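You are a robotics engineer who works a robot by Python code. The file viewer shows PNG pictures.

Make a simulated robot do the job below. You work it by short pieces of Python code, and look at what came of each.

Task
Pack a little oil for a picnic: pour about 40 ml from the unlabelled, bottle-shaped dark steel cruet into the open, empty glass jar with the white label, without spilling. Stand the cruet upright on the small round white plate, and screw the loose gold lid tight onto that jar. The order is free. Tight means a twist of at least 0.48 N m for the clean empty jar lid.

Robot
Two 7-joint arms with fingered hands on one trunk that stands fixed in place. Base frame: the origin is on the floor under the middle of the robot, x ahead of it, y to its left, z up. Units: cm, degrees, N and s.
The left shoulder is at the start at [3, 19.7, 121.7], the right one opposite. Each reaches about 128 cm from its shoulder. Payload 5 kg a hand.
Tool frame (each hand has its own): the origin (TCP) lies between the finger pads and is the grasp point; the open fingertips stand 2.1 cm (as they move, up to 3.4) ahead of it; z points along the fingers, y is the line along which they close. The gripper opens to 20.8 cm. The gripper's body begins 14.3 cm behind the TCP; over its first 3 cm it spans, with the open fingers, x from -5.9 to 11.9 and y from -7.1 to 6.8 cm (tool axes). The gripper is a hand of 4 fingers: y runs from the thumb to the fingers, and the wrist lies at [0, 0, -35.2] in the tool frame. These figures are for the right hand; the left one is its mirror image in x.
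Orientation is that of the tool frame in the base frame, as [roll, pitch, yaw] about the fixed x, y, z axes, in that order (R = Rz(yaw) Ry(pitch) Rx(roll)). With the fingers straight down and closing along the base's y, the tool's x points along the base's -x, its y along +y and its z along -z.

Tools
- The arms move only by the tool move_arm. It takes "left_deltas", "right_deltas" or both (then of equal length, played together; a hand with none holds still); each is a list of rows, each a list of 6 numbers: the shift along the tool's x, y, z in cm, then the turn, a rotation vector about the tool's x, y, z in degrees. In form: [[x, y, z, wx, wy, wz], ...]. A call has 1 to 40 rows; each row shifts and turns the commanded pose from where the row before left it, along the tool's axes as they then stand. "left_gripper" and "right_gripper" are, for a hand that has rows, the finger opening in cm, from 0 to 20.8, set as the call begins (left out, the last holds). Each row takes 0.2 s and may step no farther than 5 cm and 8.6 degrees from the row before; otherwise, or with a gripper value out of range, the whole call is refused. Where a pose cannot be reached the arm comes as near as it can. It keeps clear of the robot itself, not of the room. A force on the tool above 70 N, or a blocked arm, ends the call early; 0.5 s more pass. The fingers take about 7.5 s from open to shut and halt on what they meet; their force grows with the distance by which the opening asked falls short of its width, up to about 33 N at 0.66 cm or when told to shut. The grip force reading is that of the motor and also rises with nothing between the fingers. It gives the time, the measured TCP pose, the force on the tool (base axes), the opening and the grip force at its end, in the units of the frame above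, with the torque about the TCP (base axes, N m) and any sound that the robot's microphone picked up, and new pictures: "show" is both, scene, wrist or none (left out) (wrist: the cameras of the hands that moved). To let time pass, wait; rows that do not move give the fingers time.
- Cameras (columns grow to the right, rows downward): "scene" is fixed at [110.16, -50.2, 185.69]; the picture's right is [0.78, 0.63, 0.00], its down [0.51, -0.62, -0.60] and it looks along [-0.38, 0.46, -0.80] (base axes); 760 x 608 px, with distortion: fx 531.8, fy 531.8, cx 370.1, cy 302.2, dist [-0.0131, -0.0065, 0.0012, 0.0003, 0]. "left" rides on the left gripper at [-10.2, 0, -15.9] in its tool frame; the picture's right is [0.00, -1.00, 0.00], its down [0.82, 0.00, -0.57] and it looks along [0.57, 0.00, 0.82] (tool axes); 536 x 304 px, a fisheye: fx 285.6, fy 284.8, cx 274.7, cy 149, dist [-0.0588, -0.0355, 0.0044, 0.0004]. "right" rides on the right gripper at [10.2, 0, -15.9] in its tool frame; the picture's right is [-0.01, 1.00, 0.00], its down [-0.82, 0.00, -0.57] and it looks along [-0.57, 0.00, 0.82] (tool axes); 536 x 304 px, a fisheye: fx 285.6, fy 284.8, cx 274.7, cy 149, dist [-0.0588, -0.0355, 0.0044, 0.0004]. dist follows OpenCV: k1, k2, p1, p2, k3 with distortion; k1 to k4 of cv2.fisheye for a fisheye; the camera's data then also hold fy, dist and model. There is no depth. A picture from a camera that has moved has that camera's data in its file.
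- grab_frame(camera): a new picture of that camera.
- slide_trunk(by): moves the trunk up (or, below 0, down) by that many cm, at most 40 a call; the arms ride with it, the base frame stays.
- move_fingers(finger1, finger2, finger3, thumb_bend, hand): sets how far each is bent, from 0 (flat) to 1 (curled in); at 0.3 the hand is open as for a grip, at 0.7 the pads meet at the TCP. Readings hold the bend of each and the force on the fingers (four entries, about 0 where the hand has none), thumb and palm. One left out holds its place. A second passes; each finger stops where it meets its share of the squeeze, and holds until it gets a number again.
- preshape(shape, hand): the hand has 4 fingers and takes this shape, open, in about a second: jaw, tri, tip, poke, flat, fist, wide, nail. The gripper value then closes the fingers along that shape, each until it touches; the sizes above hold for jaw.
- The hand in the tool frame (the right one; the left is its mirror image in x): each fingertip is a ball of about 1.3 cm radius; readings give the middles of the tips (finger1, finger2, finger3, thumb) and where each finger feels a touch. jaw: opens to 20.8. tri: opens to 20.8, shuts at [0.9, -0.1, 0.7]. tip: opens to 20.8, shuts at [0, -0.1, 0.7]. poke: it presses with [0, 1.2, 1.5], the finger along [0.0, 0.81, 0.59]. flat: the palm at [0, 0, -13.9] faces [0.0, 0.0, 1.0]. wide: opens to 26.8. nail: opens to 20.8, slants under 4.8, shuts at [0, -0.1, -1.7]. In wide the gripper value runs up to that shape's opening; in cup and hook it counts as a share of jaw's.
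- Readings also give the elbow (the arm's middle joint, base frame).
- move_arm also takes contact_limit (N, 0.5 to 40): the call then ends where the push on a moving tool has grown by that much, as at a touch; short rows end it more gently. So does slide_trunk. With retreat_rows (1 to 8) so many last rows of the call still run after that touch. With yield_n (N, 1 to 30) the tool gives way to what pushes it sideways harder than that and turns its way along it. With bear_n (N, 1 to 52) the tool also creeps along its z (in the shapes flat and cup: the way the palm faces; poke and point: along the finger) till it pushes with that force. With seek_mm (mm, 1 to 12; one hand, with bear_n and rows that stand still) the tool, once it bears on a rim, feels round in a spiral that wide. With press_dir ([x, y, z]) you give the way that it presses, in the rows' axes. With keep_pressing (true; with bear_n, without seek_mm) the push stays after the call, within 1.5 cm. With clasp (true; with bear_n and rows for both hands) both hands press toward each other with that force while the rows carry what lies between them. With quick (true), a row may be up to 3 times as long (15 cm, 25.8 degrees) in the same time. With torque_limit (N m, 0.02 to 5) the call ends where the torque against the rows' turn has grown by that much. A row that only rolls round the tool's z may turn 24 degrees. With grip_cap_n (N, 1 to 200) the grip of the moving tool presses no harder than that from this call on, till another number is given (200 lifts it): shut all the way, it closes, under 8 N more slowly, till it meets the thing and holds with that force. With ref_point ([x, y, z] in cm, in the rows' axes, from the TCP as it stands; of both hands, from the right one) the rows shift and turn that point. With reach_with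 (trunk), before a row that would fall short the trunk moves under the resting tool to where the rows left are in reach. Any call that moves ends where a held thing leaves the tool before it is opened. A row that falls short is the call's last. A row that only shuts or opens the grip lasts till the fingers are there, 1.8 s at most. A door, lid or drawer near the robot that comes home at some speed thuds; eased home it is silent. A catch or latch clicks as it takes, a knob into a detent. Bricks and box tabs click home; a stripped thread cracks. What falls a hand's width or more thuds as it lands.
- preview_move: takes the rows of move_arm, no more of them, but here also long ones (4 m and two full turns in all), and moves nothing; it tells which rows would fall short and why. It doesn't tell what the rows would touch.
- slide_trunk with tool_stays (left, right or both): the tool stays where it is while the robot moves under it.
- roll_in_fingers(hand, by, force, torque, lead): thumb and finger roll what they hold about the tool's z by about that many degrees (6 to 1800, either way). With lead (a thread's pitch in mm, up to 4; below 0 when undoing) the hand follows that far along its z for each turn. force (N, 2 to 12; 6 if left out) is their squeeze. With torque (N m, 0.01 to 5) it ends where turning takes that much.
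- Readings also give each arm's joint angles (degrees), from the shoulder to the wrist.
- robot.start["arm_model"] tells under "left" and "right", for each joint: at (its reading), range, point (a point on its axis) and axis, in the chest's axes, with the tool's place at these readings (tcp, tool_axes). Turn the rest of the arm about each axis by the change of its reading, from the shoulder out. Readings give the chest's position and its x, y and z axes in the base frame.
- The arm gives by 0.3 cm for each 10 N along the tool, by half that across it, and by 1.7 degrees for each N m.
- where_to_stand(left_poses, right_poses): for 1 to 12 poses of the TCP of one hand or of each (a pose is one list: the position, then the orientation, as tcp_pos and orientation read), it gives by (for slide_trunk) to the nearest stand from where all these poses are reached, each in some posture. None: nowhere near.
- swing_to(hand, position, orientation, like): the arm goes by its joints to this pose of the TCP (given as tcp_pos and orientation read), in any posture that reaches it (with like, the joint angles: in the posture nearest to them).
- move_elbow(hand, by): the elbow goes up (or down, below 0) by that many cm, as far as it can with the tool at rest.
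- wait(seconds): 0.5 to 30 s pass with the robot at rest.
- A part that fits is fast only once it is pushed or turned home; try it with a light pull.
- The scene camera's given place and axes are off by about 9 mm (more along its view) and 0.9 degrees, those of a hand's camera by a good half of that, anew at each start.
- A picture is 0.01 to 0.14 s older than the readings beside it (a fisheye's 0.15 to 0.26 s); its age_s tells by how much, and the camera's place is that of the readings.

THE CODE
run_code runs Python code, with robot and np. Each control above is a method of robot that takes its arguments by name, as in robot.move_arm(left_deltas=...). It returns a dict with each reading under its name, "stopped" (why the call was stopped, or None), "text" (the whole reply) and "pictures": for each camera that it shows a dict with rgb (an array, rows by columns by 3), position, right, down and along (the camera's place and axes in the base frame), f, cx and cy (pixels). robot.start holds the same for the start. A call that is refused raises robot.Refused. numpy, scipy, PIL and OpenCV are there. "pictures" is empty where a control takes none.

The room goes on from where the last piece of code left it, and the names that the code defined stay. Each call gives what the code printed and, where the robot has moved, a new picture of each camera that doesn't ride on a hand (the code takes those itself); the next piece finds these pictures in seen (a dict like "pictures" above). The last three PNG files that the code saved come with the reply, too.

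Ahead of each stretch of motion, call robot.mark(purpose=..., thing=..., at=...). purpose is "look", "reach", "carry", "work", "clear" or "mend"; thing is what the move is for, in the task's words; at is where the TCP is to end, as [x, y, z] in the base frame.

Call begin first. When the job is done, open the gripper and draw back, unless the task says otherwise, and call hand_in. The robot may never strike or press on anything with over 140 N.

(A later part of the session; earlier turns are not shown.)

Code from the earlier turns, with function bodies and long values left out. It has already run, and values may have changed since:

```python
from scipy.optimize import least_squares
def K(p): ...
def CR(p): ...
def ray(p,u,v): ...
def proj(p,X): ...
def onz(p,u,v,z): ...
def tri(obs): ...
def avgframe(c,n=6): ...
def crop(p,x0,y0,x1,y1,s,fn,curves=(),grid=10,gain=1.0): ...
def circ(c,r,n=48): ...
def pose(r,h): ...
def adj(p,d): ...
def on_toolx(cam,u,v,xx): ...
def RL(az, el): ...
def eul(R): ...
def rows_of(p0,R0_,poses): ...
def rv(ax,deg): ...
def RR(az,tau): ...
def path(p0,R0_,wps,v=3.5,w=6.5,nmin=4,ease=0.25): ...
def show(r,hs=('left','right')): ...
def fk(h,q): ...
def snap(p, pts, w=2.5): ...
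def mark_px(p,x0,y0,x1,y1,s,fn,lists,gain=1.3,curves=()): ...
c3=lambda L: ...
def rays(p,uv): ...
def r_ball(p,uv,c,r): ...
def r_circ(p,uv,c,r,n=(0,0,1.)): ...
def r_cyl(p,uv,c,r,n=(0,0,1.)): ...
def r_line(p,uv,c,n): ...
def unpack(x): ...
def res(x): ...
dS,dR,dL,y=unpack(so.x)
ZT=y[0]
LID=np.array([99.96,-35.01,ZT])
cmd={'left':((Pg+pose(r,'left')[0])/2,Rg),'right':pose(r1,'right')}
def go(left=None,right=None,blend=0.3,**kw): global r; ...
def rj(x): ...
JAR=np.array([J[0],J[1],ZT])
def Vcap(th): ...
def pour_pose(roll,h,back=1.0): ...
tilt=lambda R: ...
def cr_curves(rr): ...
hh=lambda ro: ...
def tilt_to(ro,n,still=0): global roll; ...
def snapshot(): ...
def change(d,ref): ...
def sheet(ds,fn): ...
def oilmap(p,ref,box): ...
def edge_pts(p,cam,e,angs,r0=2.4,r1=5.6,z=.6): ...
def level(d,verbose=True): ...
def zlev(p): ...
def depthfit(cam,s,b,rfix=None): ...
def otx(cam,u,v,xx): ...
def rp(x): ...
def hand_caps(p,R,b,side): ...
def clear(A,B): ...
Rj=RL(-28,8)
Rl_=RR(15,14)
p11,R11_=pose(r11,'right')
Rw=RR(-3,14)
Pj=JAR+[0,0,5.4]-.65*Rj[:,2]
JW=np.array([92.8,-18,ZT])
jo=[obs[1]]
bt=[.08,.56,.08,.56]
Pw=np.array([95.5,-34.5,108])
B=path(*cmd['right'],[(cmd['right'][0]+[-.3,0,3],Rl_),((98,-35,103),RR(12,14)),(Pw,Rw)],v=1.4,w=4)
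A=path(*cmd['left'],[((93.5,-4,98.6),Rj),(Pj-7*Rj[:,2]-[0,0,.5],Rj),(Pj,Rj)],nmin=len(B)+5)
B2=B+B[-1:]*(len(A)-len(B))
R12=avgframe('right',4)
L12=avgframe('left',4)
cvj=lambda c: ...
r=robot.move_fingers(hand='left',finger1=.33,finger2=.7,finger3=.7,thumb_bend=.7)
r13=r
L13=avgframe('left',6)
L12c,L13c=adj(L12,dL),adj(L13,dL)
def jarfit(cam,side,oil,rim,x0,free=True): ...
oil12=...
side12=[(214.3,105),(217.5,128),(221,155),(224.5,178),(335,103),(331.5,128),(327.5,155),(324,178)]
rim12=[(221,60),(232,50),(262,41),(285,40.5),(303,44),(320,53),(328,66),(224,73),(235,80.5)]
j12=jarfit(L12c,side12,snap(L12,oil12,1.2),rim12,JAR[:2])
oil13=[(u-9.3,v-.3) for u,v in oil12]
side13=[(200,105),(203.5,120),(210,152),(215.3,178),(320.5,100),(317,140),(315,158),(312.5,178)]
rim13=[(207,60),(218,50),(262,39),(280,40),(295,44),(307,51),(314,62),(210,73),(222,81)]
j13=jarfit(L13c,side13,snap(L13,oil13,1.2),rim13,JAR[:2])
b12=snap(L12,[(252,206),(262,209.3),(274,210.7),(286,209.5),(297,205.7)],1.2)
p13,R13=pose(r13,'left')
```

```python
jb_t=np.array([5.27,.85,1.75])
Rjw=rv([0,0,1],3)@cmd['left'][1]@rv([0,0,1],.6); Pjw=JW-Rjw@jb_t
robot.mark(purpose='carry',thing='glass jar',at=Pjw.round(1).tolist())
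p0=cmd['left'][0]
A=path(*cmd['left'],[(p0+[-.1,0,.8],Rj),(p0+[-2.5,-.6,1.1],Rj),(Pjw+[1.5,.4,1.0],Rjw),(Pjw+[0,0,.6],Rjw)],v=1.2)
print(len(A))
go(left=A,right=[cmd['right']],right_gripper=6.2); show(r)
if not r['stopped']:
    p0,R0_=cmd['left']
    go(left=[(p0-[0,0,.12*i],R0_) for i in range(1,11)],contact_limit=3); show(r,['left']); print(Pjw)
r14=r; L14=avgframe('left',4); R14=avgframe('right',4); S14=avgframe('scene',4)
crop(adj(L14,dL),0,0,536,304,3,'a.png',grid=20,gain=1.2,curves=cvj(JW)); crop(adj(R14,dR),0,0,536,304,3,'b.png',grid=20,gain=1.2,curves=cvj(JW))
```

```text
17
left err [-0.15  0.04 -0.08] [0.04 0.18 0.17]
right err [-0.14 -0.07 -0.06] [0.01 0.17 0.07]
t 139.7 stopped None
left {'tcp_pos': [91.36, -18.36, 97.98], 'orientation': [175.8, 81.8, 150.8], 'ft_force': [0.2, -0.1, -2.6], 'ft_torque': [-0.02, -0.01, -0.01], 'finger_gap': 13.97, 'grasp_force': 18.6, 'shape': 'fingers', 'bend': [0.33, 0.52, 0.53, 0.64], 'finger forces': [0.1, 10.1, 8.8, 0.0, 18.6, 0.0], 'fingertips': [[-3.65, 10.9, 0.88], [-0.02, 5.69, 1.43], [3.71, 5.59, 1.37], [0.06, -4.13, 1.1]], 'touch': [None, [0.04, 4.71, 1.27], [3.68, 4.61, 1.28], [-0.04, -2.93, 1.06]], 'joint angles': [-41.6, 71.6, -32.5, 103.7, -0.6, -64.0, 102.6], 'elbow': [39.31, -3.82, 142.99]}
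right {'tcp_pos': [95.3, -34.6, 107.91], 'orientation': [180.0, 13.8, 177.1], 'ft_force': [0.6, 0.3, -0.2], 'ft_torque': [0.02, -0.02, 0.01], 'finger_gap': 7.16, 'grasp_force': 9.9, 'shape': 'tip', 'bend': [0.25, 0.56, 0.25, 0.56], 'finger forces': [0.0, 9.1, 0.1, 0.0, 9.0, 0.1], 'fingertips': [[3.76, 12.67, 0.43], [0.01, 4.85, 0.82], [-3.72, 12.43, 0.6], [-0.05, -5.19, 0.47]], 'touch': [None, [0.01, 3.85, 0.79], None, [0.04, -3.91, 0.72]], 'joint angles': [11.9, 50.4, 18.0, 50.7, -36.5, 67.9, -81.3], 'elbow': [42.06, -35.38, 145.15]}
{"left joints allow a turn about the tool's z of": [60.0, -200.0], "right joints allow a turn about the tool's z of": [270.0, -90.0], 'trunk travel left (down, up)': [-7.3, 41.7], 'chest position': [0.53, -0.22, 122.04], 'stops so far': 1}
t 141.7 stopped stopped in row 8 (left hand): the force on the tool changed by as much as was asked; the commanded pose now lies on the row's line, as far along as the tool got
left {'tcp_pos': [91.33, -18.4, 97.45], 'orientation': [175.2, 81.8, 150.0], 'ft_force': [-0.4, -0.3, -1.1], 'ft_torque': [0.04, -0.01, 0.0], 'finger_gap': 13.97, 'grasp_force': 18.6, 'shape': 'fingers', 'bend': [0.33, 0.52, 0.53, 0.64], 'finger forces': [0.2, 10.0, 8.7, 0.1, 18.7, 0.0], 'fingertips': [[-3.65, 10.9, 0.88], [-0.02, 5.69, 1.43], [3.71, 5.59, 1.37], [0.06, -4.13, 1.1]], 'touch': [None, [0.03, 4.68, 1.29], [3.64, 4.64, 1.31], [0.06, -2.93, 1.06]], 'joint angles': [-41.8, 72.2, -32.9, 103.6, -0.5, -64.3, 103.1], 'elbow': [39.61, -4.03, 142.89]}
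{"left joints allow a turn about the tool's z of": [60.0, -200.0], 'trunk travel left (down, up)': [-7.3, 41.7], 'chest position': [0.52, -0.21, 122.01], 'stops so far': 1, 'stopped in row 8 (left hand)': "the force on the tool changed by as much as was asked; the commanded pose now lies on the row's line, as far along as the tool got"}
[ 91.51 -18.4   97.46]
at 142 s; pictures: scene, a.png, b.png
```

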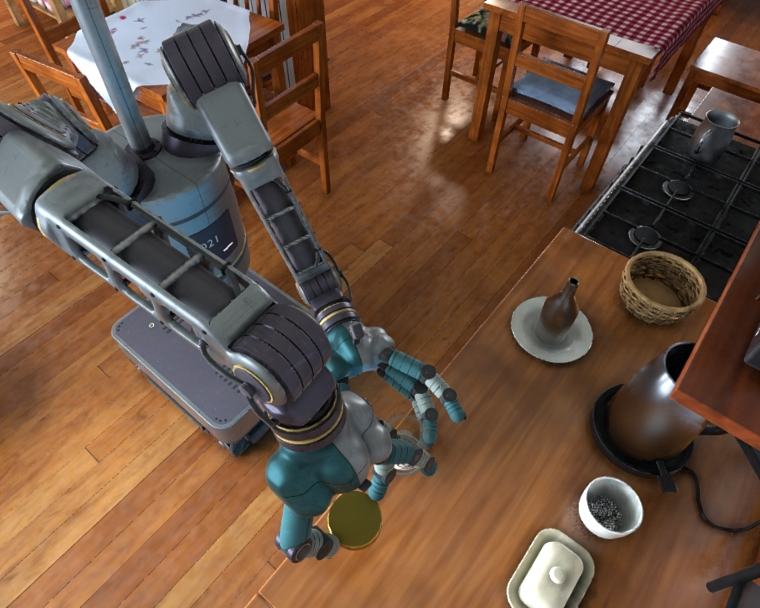

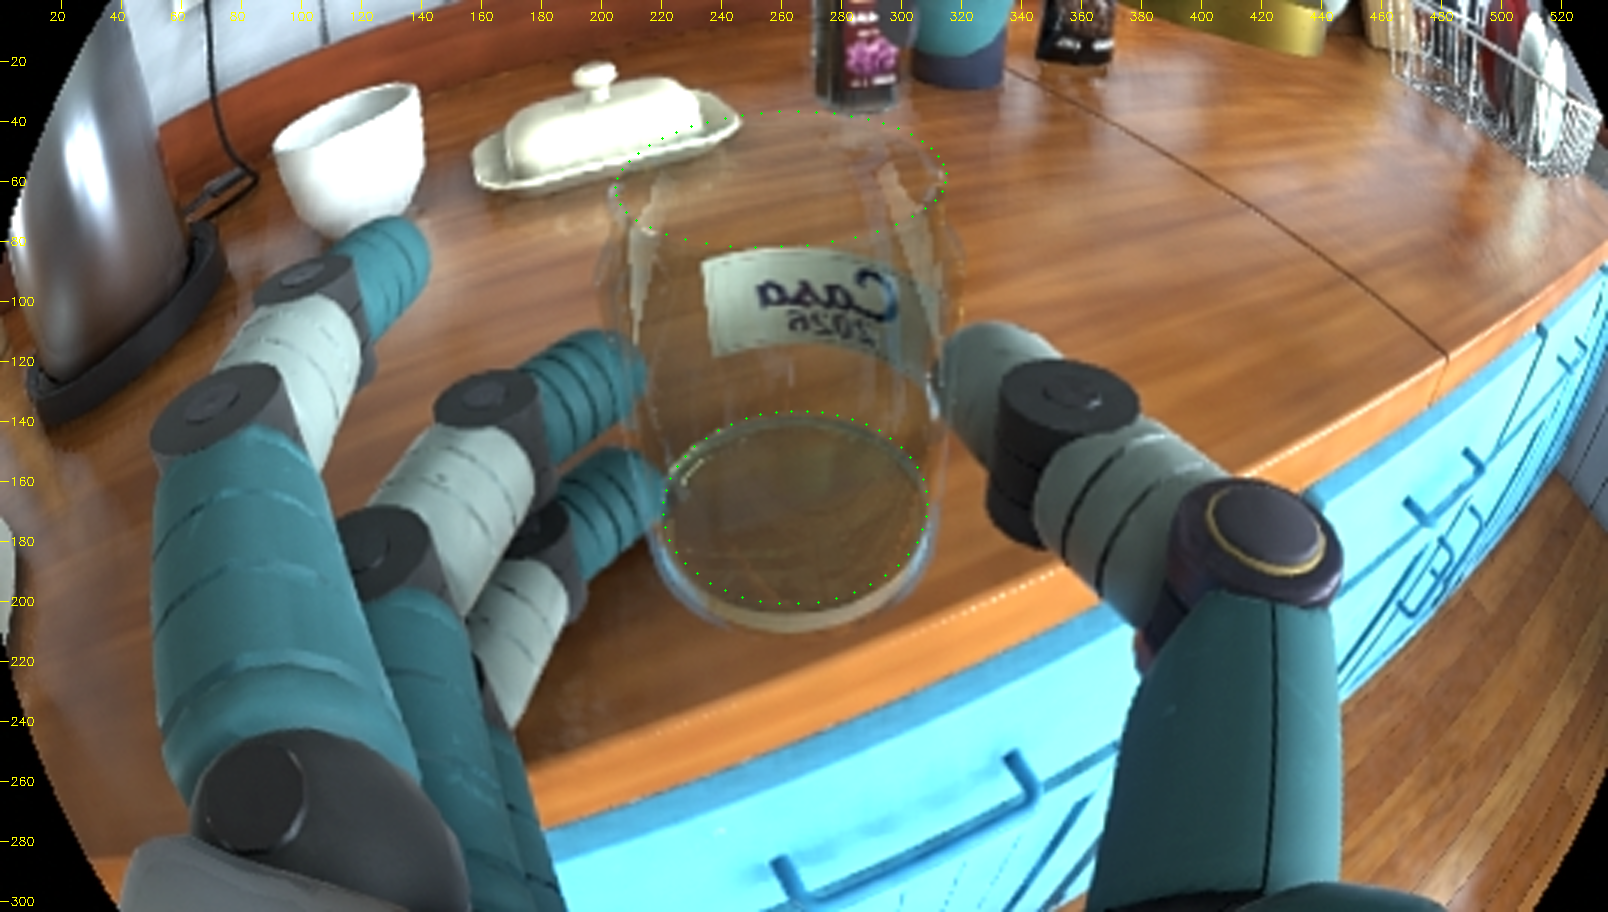

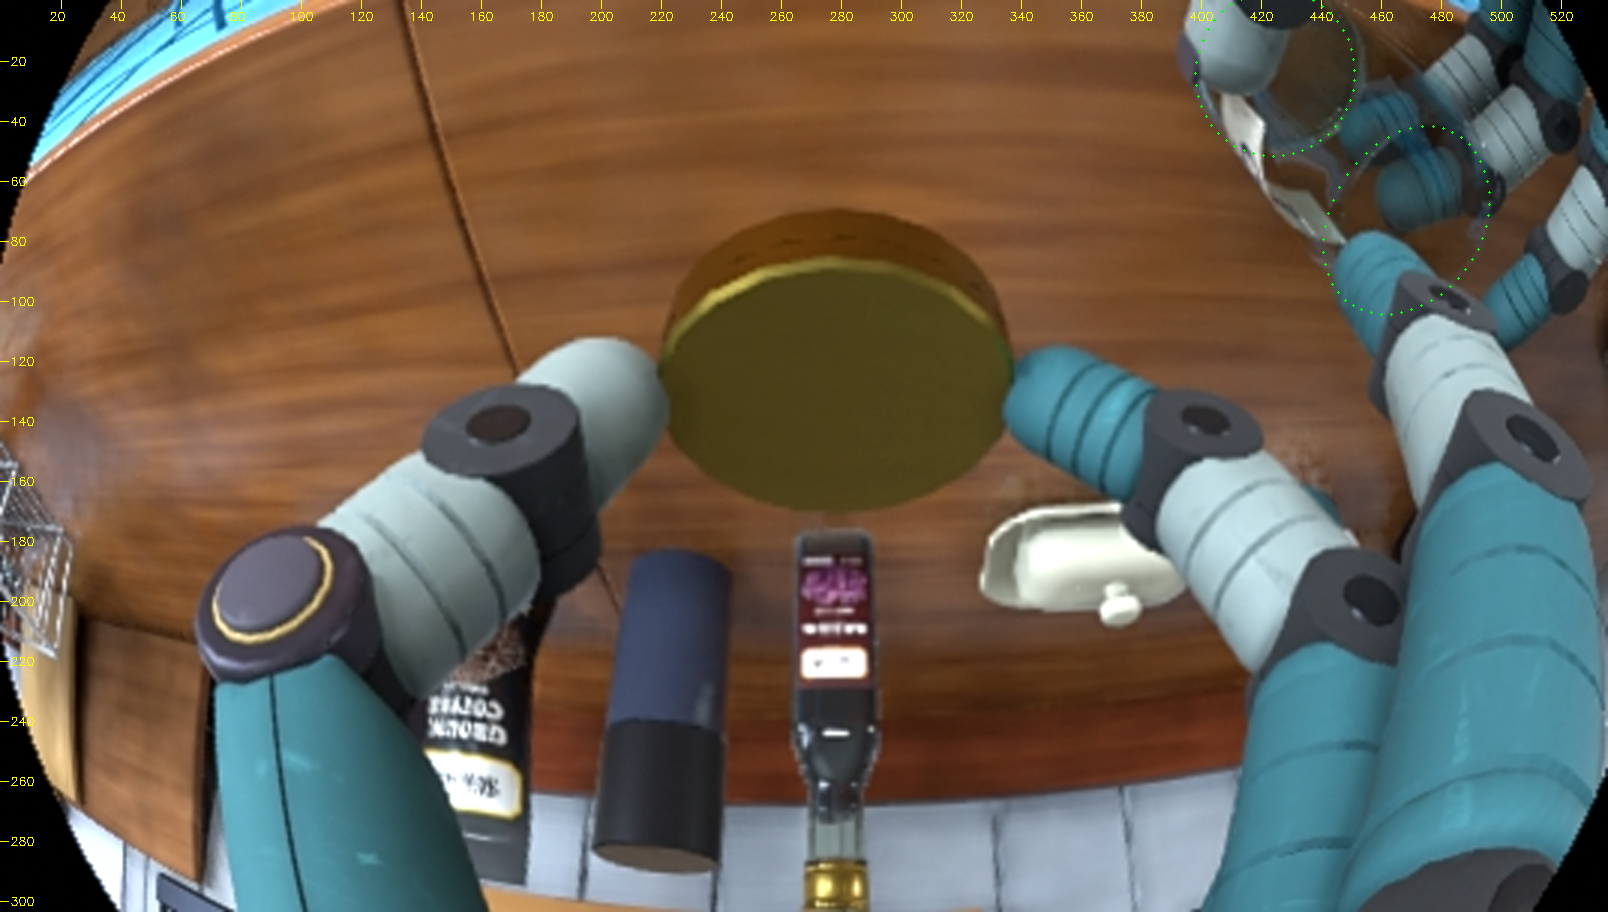

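```python
pL,RLm=pose(r14,'left'); pL=(pL+np.array([91.40,-18.37,97.45]))/2
JW=pL+RLm@np.array([5.27,.85,1.72]); JW[2]=ZT; print(JW)
Lh=hand_caps(pL,RLm,[.33,.53,.53,.6],'left')
lid_t=R11_.T@(LID+[0.05,0,1.65+.05]-np.array([99.68,-35.06,94.54])); lidn_t=Rl_.T@[0,0,1.]; print(lid_t)
bt=[.26,.56,.26,.56]
for az in range(-90,1,10):
    R=RR(az,14); p=JW+[0,0,11.3]-R@lid_t; print(az,clear(Lh,hand_caps(p,R,bt,'right')),clear(Lh,hand_caps(p,R,[.4,.5,.4,.5],'right')),clear(Lh,hand_caps(p,R,[.52]*4,'right')),np.linalg.norm(p-35.2*R[:,2]-[3.2,-19.9,122.2]).round(1))
for b in([.5]*4,[.53]*4,[.6,.56,.6,.56]): print(' roll',sorted((clear(Lh,hand_caps(JW+[0,0,11.5],RR(az,0),b,'right')),az) for az in range(0,360,10))[:4])
```

```text
[ 92.62 -17.96  92.01]
[-0.12 -0.04  0.89]
-90 (3.1, 'cam', 'f4l0') (2.9, 'cam', 'f4l0') (2.7, 'f1l2', 'f1l2') 91.5
-80 (3.8, 'f4l1', 'f4l2') (2.6, 'f1l2', 'f1l2') (1.7, 'f1l2', 'f1l2') 90.0
-70 (3.3, 'f1l2', 'f1l2') (1.0, 'f1l2', 'f1l2') (0.9, 'f1l2', 'f1l2') 88.5
-60 (1.9, 'f1l2', 'f1l2') (-0.5, 'f1l2', 'f1l2') (0.5, 'f1l2', 'f1l2') 87.1
-50 (0.9, 'f1l2', 'f1l2') (-1.3, 'f1l2', 'f1l2') (0.5, 'f1l2', 'f1l2') 85.7
-40 (0.6, 'f1l2', 'f1l2') (-1.5, 'f1l2', 'f1l2') (0.7, 'f1l2', 'f1l2') 84.6
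-30 (-0.3, 'f1l1', 'f1l2') (-1.5, 'f1l1', 'f1l2') (0.7, 'f1l1', 'f1l2') 83.6
-20 (-0.5, 'f1l1', 'f1l2') (-1.5, 'f1l1', 'f1l2') (0.8, 'f1l1', 'f1l2') 82.8
-10 (-1.0, 'f1l1', 'f1l2') (-1.2, 'f1l1', 'f1l2') (0.9, 'f1l0', 'f1l1') 82.4
0 (-1.9, 'f1l0', 'f1l2') (-0.7, 'f1l0', 'f1l2') (1.0, 'f1l0', 'f1l1') 82.2
 roll [((0.3, 'f1l2', 'f1l2'), 300), ((0.3, 'f1l2', 'f3l2'), 0), ((0.4, 'f1l2', 'f1l2'), 310), ((0.4, 'f1l2', 'f3l2'), 10)]
 roll [((0.9, 'f1l2', 'f1l2'), 300), ((0.9, 'f1l2', 'f1l2'), 310), ((0.9, 'f1l2', 'f3l2'), 0), ((0.9, 'f1l2', 'f3l2'), 10)]
 roll [((1.9, 'f1l1', 'f1l1'), 330), ((1.9, 'f1l1', 'f3l1'), 30), ((1.9, 'f1l2', 'f1l1'), 310), ((1.9, 'f1l2', 'f1l2'), 300)]
at 142 s; pictures: none, as the robot has not moved
```

```python
Rs=RR(-75,14); Ph=JW+[0,0,11.1+1.0+1.65]-Rs@lid_t
B=path(*cmd['right'],[((93.5,-25,108),RR(-50,14)),(Ph+[0,-1,.8],RR(-73,14)),(Ph,Rs)],v=2,w=6.5)
cl=[clear(Lh,hand_caps(*b,bt,'right'))[0] for b in B]; print(len(B),cl)
pv=robot.preview_move(right_deltas=rows_of(*cmd['right'],B+[(Ph-[0,0,2.5],Rs),(JW+[0,0,12.5],RR(-75,0)),(JW+[0,0,12.5],RR(0,0)),(JW+[0,0,11.5],RR(75,0))])); print(pv['text'])
if min(cl)>2 and 'every row is in reach' in pv['text']:
    robot.mark(purpose='carry',thing='gold lid',at=(Ph-[0,0,2.3]).round(1).tolist())
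    go(right=B,left=[(cmd['left'][0]-[0,0,.04],cmd['left'][1])]); show(r)
    r15=r; L15=avgframe('left',6); R15=avgframe('right',6); S15=avgframe('scene',4)
    p,R=pose(r,'right'); c=p+R@lid_t; cvv=cvj(JW)+[circ(c,3.9),circ(c-[0,0,1.65],3.9)]; print(c)
    crop(adj(L15,dL),150,0,400,230,5,'a.png',grid=20,gain=1.3,curves=cvv); crop(adj(R15,dR),130,0,430,200,5,'b.png',grid=20,gain=1.3,curves=cvv)
```

```text
16 [6.7, 6.9, 7.2, 7.8, 7.9, 7.4, 6.6, 6.1, 5.8, 5.7, 5.5, 5.4, 5.5, 5.5, 5.2, 5.1]
every row is in reach
right fingertips at the last pose, as now bent (base frame): [[79.5, -18.2, 102.9], [88.0, -16.7, 102.6], [81.6, -11.2, 102.8], [97.7, -19.3, 102.9]]
left err [0.15 0.   0.11] [ 0.12  0.04 -0.11]
right err [0.06 0.11 0.04] [ 0.05  0.21 -0.05]
t 146.0 stopped None
left {'tcp_pos': [91.48, -18.4, 97.52], 'orientation': [174.6, 81.7, 149.3], 'ft_force': [0.1, 0.1, 0.5], 'ft_torque': [0.08, -0.04, -0.01], 'finger_gap': 13.97, 'grasp_force': 19.1, 'shape': 'fingers', 'bend': [0.33, 0.52, 0.53, 0.64], 'finger forces': [0.0, 10.0, 8.8, 0.0, 18.7, 0.0], 'fingertips': [[-3.65, 10.9, 0.88], [-0.02, 5.69, 1.43], [3.71, 5.59, 1.37], [0.06, -4.13, 1.1]], 'touch': [None, [0.01, 4.64, 1.33], [3.68, 4.63, 1.34], [0.02, -2.9, 1.12]], 'joint angles': [-41.8, 72.3, -32.9, 103.4, -0.4, -64.1, 102.9], 'elbow': [39.24, -4.12, 142.8]}
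right {'tcp_pos': [92.63, -17.52, 106.63], 'orientation': [-179.8, 13.9, 105.0], 'ft_force': [0.2, 0.1, 0.0], 'ft_torque': [-0.02, 0.03, 0.05], 'finger_gap': 7.16, 'grasp_force': 9.8, 'shape': 'tip', 'bend': [0.25, 0.56, 0.25, 0.56], 'finger forces': [0.0, 9.0, 0.1, 0.0, 8.9, 0.0], 'fingertips': [[3.63, 12.5, 0.5], [0.01, 4.85, 0.82], [-3.72, 12.43, 0.6], [-0.05, -5.19, 0.47]], 'touch': [None, [-0.05, 3.82, 0.83], None, [0.01, -3.89, 0.69]], 'joint angles': [-10.9, 61.8, -0.5, 39.3, -33.5, 83.0, 0.5], 'elbow': [46.29, -18.12, 142.57]}
{"left joints allow a turn about the tool's z of": [0.0, -200.0], "right joints allow a turn about the tool's z of": [60.0, -180.0], 'trunk travel left (down, up)': [-7.3, 41.7], 'chest position': [0.55, -0.04, 121.94], 'stops so far': 1}
[ 92.68 -17.85 105.79]
at 146 s; pictures: scene, a.png, b.png
```

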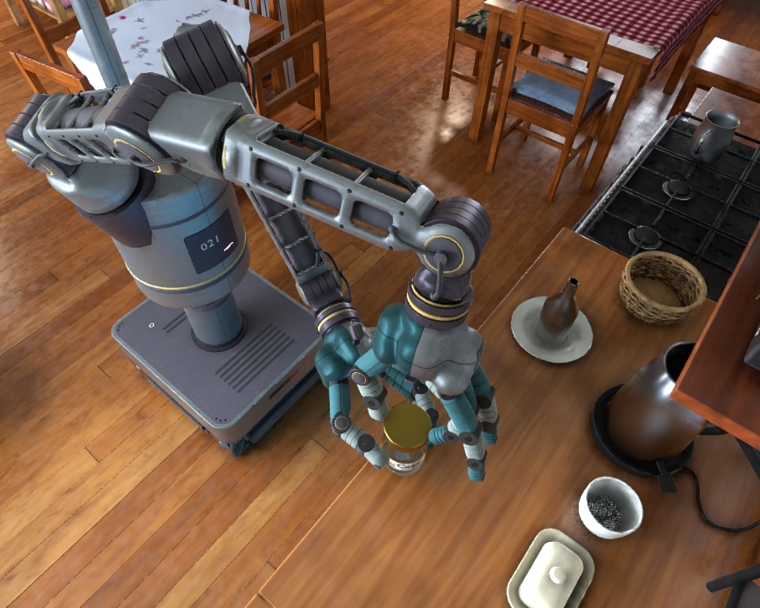

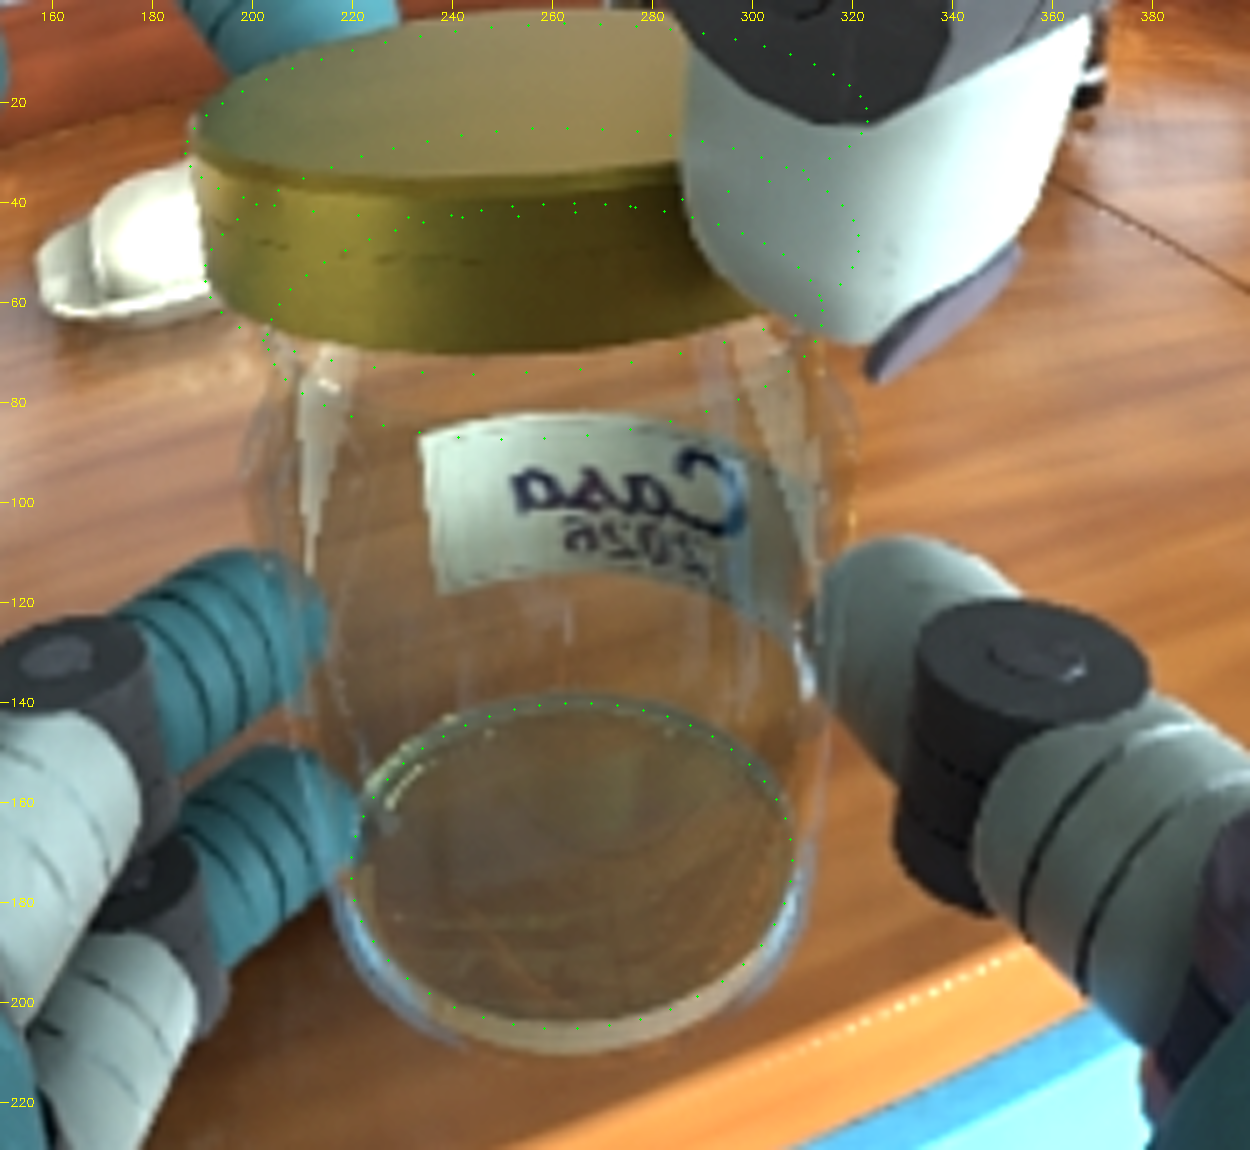

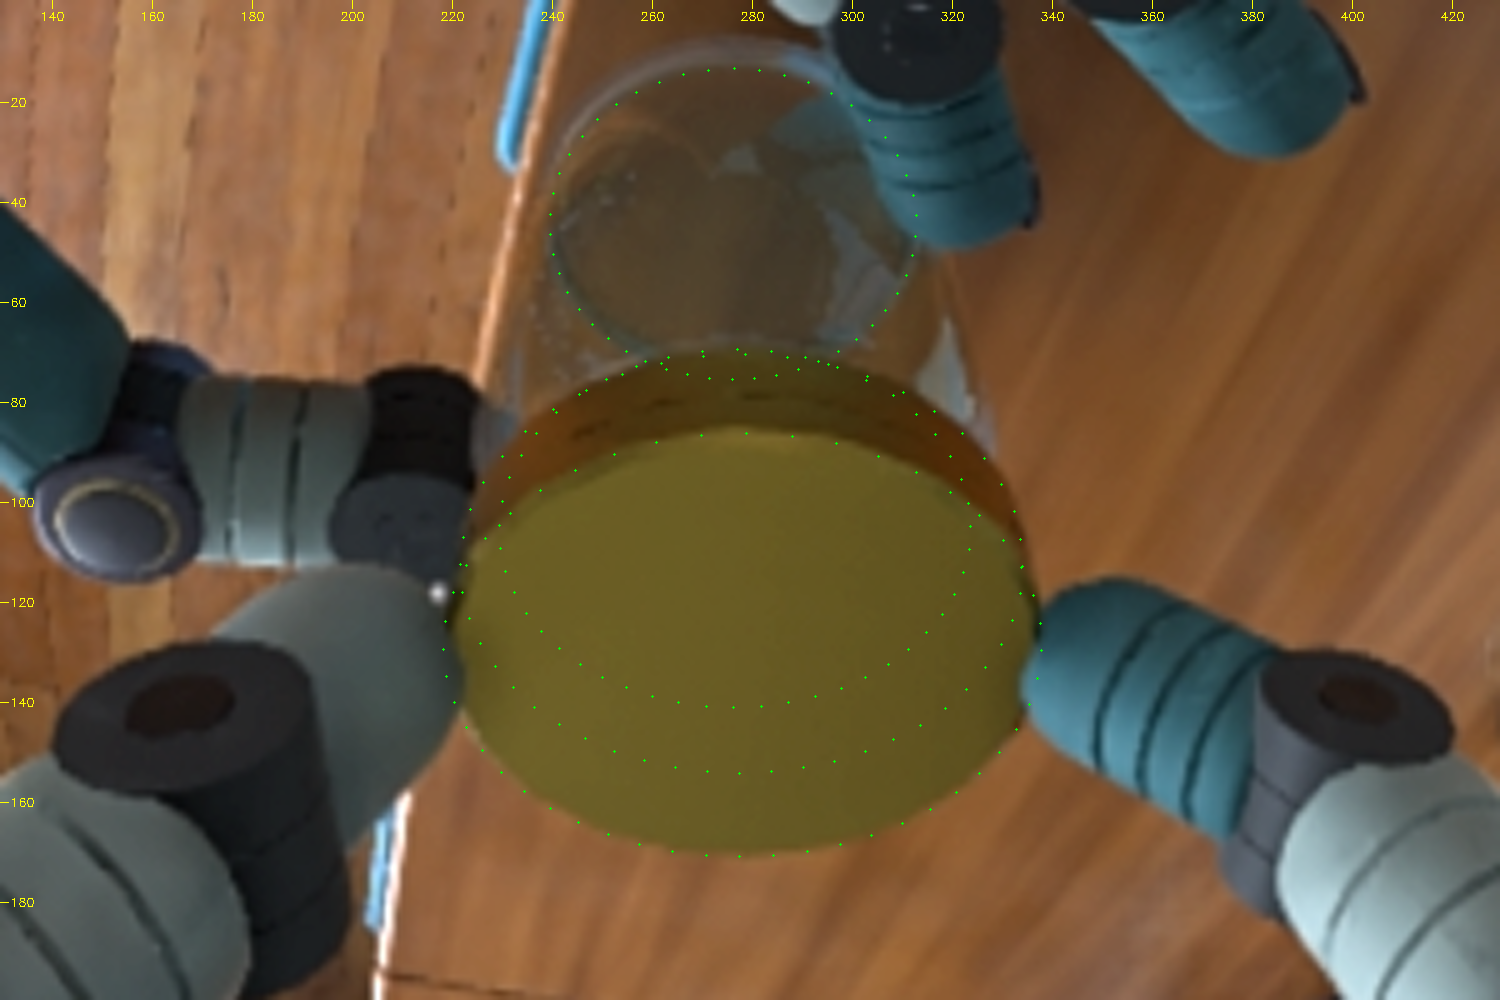

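```python
L15c,R15c=adj(L15,dL),adj(R15,dR)
lb_L=snap(L15,[(192,57),(198,62),(208,66),(222,69),(240,70.3),(260,69.5),(280,67),(297,63.3)],1.5)
lt_L=snap(L15,[(189,22),(196,15.5),(206,10.5),(220,6.3),(238,3),(256,1.7),(275,1.7)],1.5)
ls_L=snap(L15,[(187.7,32),(189,40),(190,48)],1.5)
lb_R=snap(R12,[(224,100),(232,87),(245,77),(261,71),(278,69),(296,71),(312,77.5),(325,88),(332.5,101)],2)
lt_R=snap(R12,[(224,146),(234,157),(248,165),(263,169.5),(278,170.5),(294,169),(310,164),(323,156),(332,146)],2)
oil_L=snap(L15,oil13,1.2)
side_L=[(198.3,98),(200.5,109),(209.5,147),(215.3,178),(321.5,95),(317,140),(315,158),(312.5,178)]
oil_R=snap(R15,[(293,16),(284,13.2),(275,12.3),(265,13.5),(256,17.5),(248,24),(242.5,33),(240,44),(241.3,54),(247,63),(255,69.5)],1.5)
side_R=[(238.3,38),(234,56),(230,72),(319,53),(324,71),(328.5,88)]
def f(x,full=False):
    o=x[:3]; Rc_=dict(R15c); Rc_['position']=R15c['position']+o
    c=x[3:6]; n=np.array([x[6],x[7],1.]); n/=np.linalg.norm(n); lr,lh=x[8:10]
    b=np.array([x[10],x[11],ZT]); m=np.array([x[12],x[13],1.]); m/=np.linalg.norm(m); jr,oz,orad=x[14:17]
    return np.r_[o/.2,x[6:8]/.02,x[12:14]/.008,(lr-3.9)/.03,(lh-1.68)/.08,(oz-1.35)/.15,
      r_circ(L15c,lb_L,c,lr,n),r_circ(L15c,lt_L,c+lh*n,lr-.06,n),r_cyl(L15c,ls_L,c,lr,n),r_circ(Rc_,lb_R,c,lr,n),r_circ(Rc_,lt_R,c+lh*n,lr-.06,n),
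      r_circ(L15c,oil_L,b+oz*m,orad),r_cyl(L15c,side_L,b+5*m,jr,m),r_circ(L15c,rim13,b+11.05*m,3.35,m)/2,r_circ(Rc_,oil_R,b+oz*m,orad),r_cyl(Rc_,side_R,b+5*m,jr,m)]
s=least_squares(f,[0,0,0,92.7,-17.8,104.2,0,0,3.9,1.65,92.6,-18,0,0,4,1.35,3.65],loss='soft_l1'); x=s.x
print('off',x[:3],'lid bottom',x[3:6],'tilt',np.degrees(x[6:8]),x[8:10],'jar',x[10:12],np.degrees(x[12:14]),x[14:],np.sqrt(np.mean(s.fun**2)))
dxy=x[10:12]+11*x[12:14]-x[3:5]; print('shift needed',dxy)
mark_px(L15,150,0,400,230,5,'a.png',[lb_L,lt_L,ls_L,oil_L,side_L]); mark_px(R15,190,0,370,180,6,'b.png',[lb_R,lt_R,oil_R,side_R],gain=1.8)
```

```text
off [ 0.07 -0.07  0.2 ] lid bottom [ 92.76 -17.89 104.3 ] tilt [0.13 0.29] [3.92 1.73] jar [ 92.77 -18.06] [-0.03 -0.13] [4.01 1.35 3.73] 0.6123284622214341
shift needed [ 0.01 -0.19]
at 146 s; pictures: a.png, b.png
```

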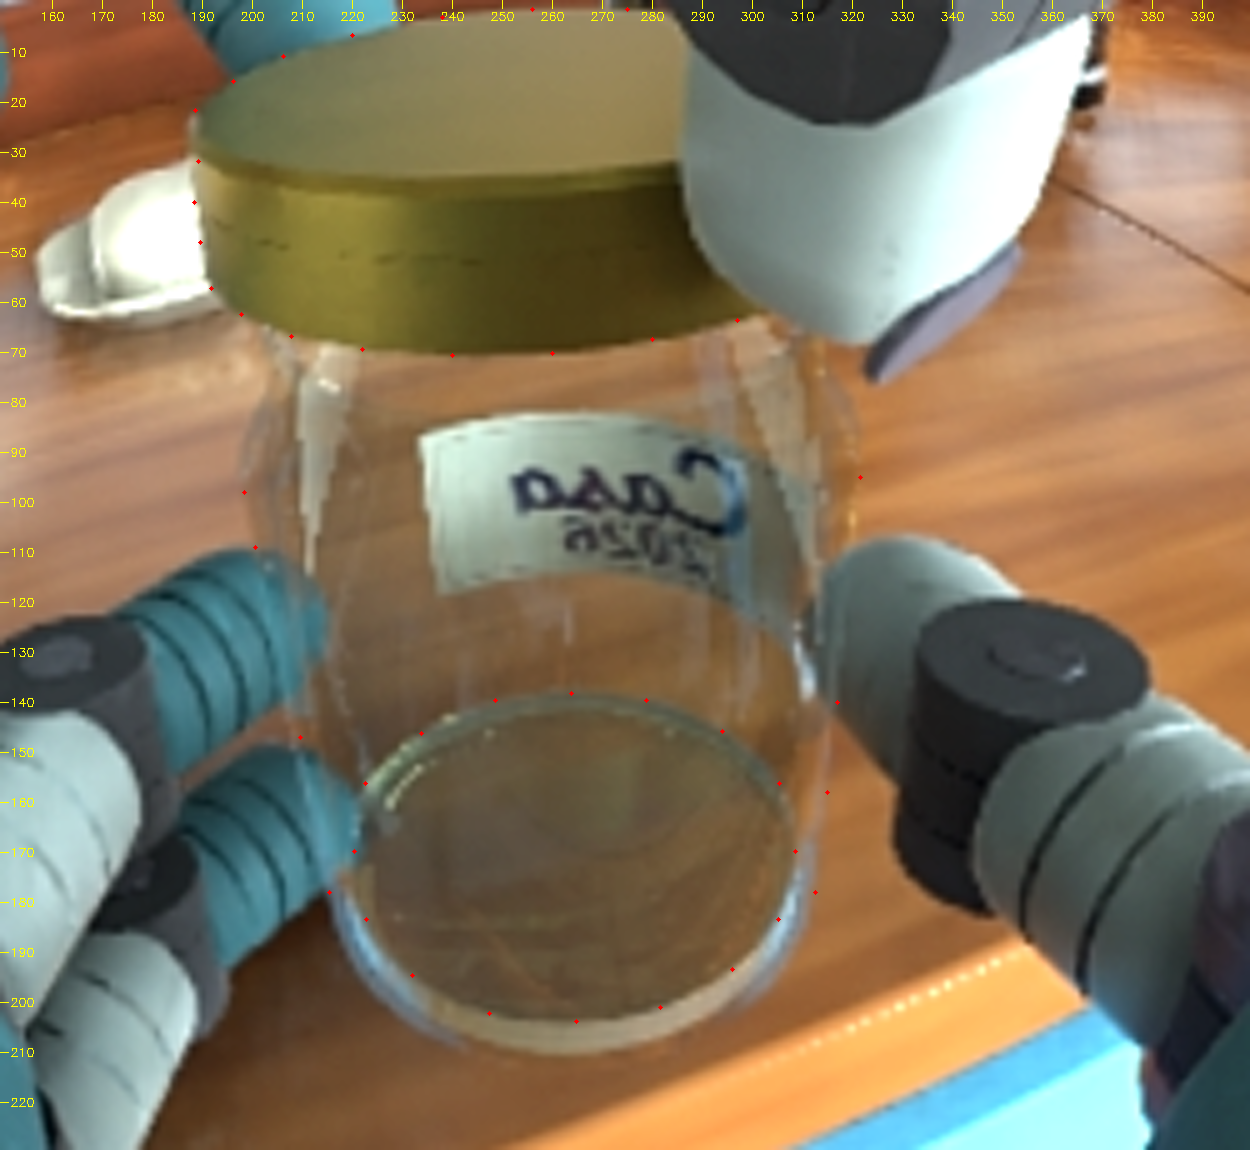

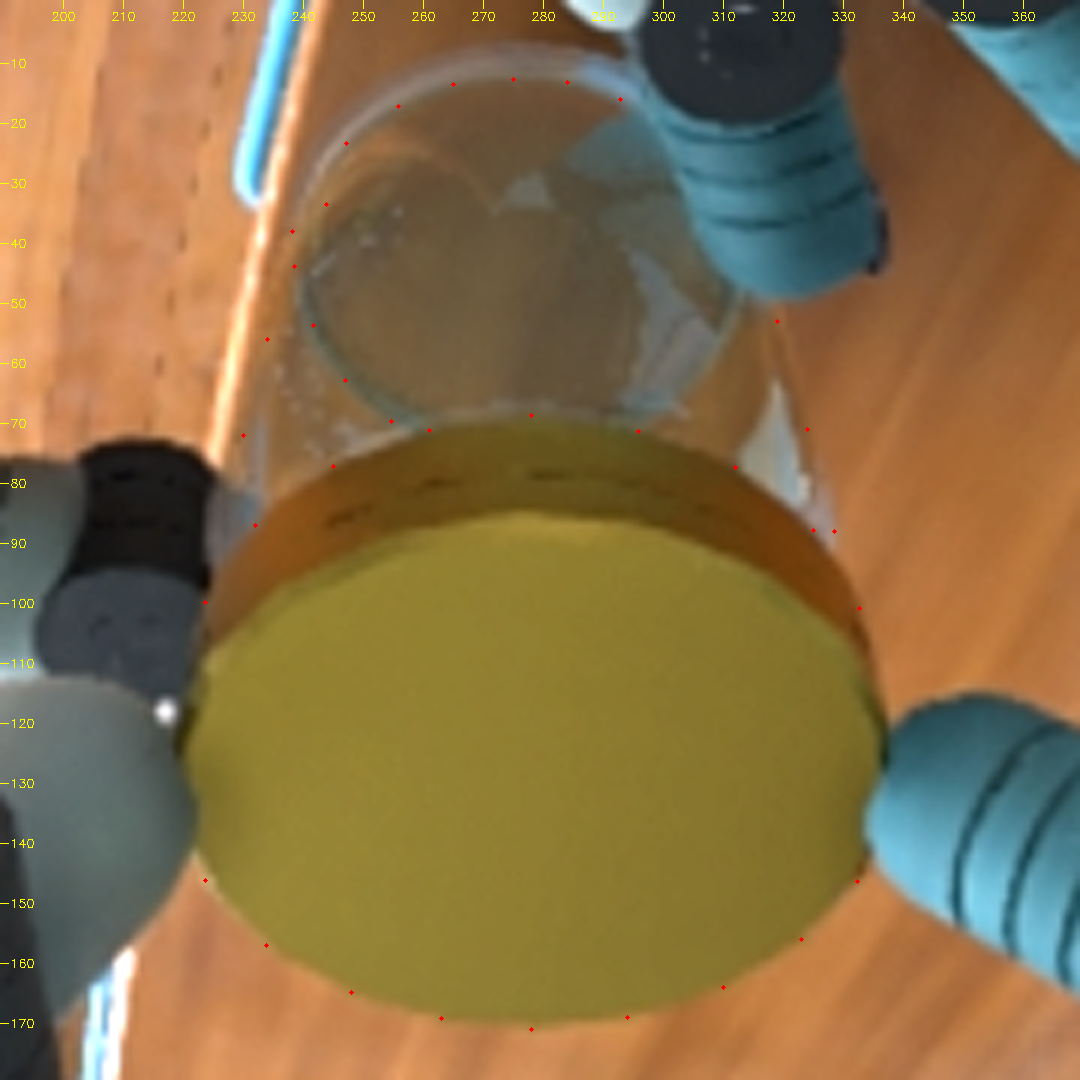

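```python
p0,R0_=cmd['right']; Phov=p0.copy()
dz=np.r_[.3,.6,.9,np.arange(1.1,3.2,.15)]
go(right=[(p0+np.r_[np.array([.01,-.2])*min(1,(i+1)/2),-z],R0_) for i,z in enumerate(dz)],contact_limit=2.5); show(r); print('sank',Phov-cmd['right'][0])
r16=r; L16=avgframe('left',4); R16=avgframe('right',4)
crop(L16,150,0,400,230,5,'a.png',grid=20,gain=1.3); crop(R16,130,0,430,200,5,'b.png',grid=20,gain=1.5)
```

```text
t 148.1 stopped stopped in row 8 (right hand): the force on the tool changed by as much as was asked; the commanded pose now lies on the row's line, as far along as the tool got
left {'tcp_pos': [91.48, -18.45, 97.53], 'orientation': [174.4, 81.8, 148.9], 'ft_force': [0.7, -1.9, 0.1], 'ft_torque': [0.14, -0.04, -0.06], 'finger_gap': 13.98, 'grasp_force': 19.3, 'shape': 'fingers', 'bend': [0.33, 0.52, 0.53, 0.64], 'finger forces': [0.0, 9.5, 8.6, 0.1, 19.8, 0.0], 'fingertips': [[-3.65, 10.9, 0.88], [-0.02, 5.69, 1.43], [3.71, 5.59, 1.37], [0.06, -4.13, 1.1]], 'touch': [None, [0.0, 4.65, 1.33], [3.66, 4.6, 1.34], [-0.02, -2.82, 1.08]], 'joint angles': [-41.8, 72.3, -32.9, 103.3, -0.4, -64.1, 102.8], 'elbow': [39.24, -4.12, 142.8]}
right {'tcp_pos': [92.4, -17.65, 105.09], 'orientation': [-179.8, 13.9, 105.0], 'ft_force': [0.4, 2.5, -0.6], 'ft_torque': [0.03, 0.03, -0.01], 'finger_gap': 7.21, 'grasp_force': 9.8, 'shape': 'tip', 'bend': [0.25, 0.56, 0.25, 0.56], 'finger forces': [0.0, 9.6, 0.1, 0.0, 9.5, 0.1], 'fingertips': [[3.63, 12.5, 0.5], [0.01, 4.85, 0.82], [-3.72, 12.43, 0.6], [-0.05, -5.19, 0.47]], 'touch': [None, [-0.02, 3.76, 0.77], None, [-0.08, -3.97, 0.67]], 'joint angles': [-10.6, 61.7, -0.7, 41.2, -33.6, 81.3, 1.1], 'elbow': [46.38, -18.83, 142.48]}
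{"right joints allow a turn about the tool's z of": [60.0, -180.0], 'trunk travel left (down, up)': [-7.3, 41.7], 'chest position': [0.54, -0.03, 121.94], 'stops so far': 1, 'stopped in row 8 (right hand)': "the force on the tool changed by as much as was asked; the commanded pose now lies on the row's line, as far along as the tool got"}
sank [0.19 0.05 1.51]
at 148 s; pictures: scene, a.png, b.png
```

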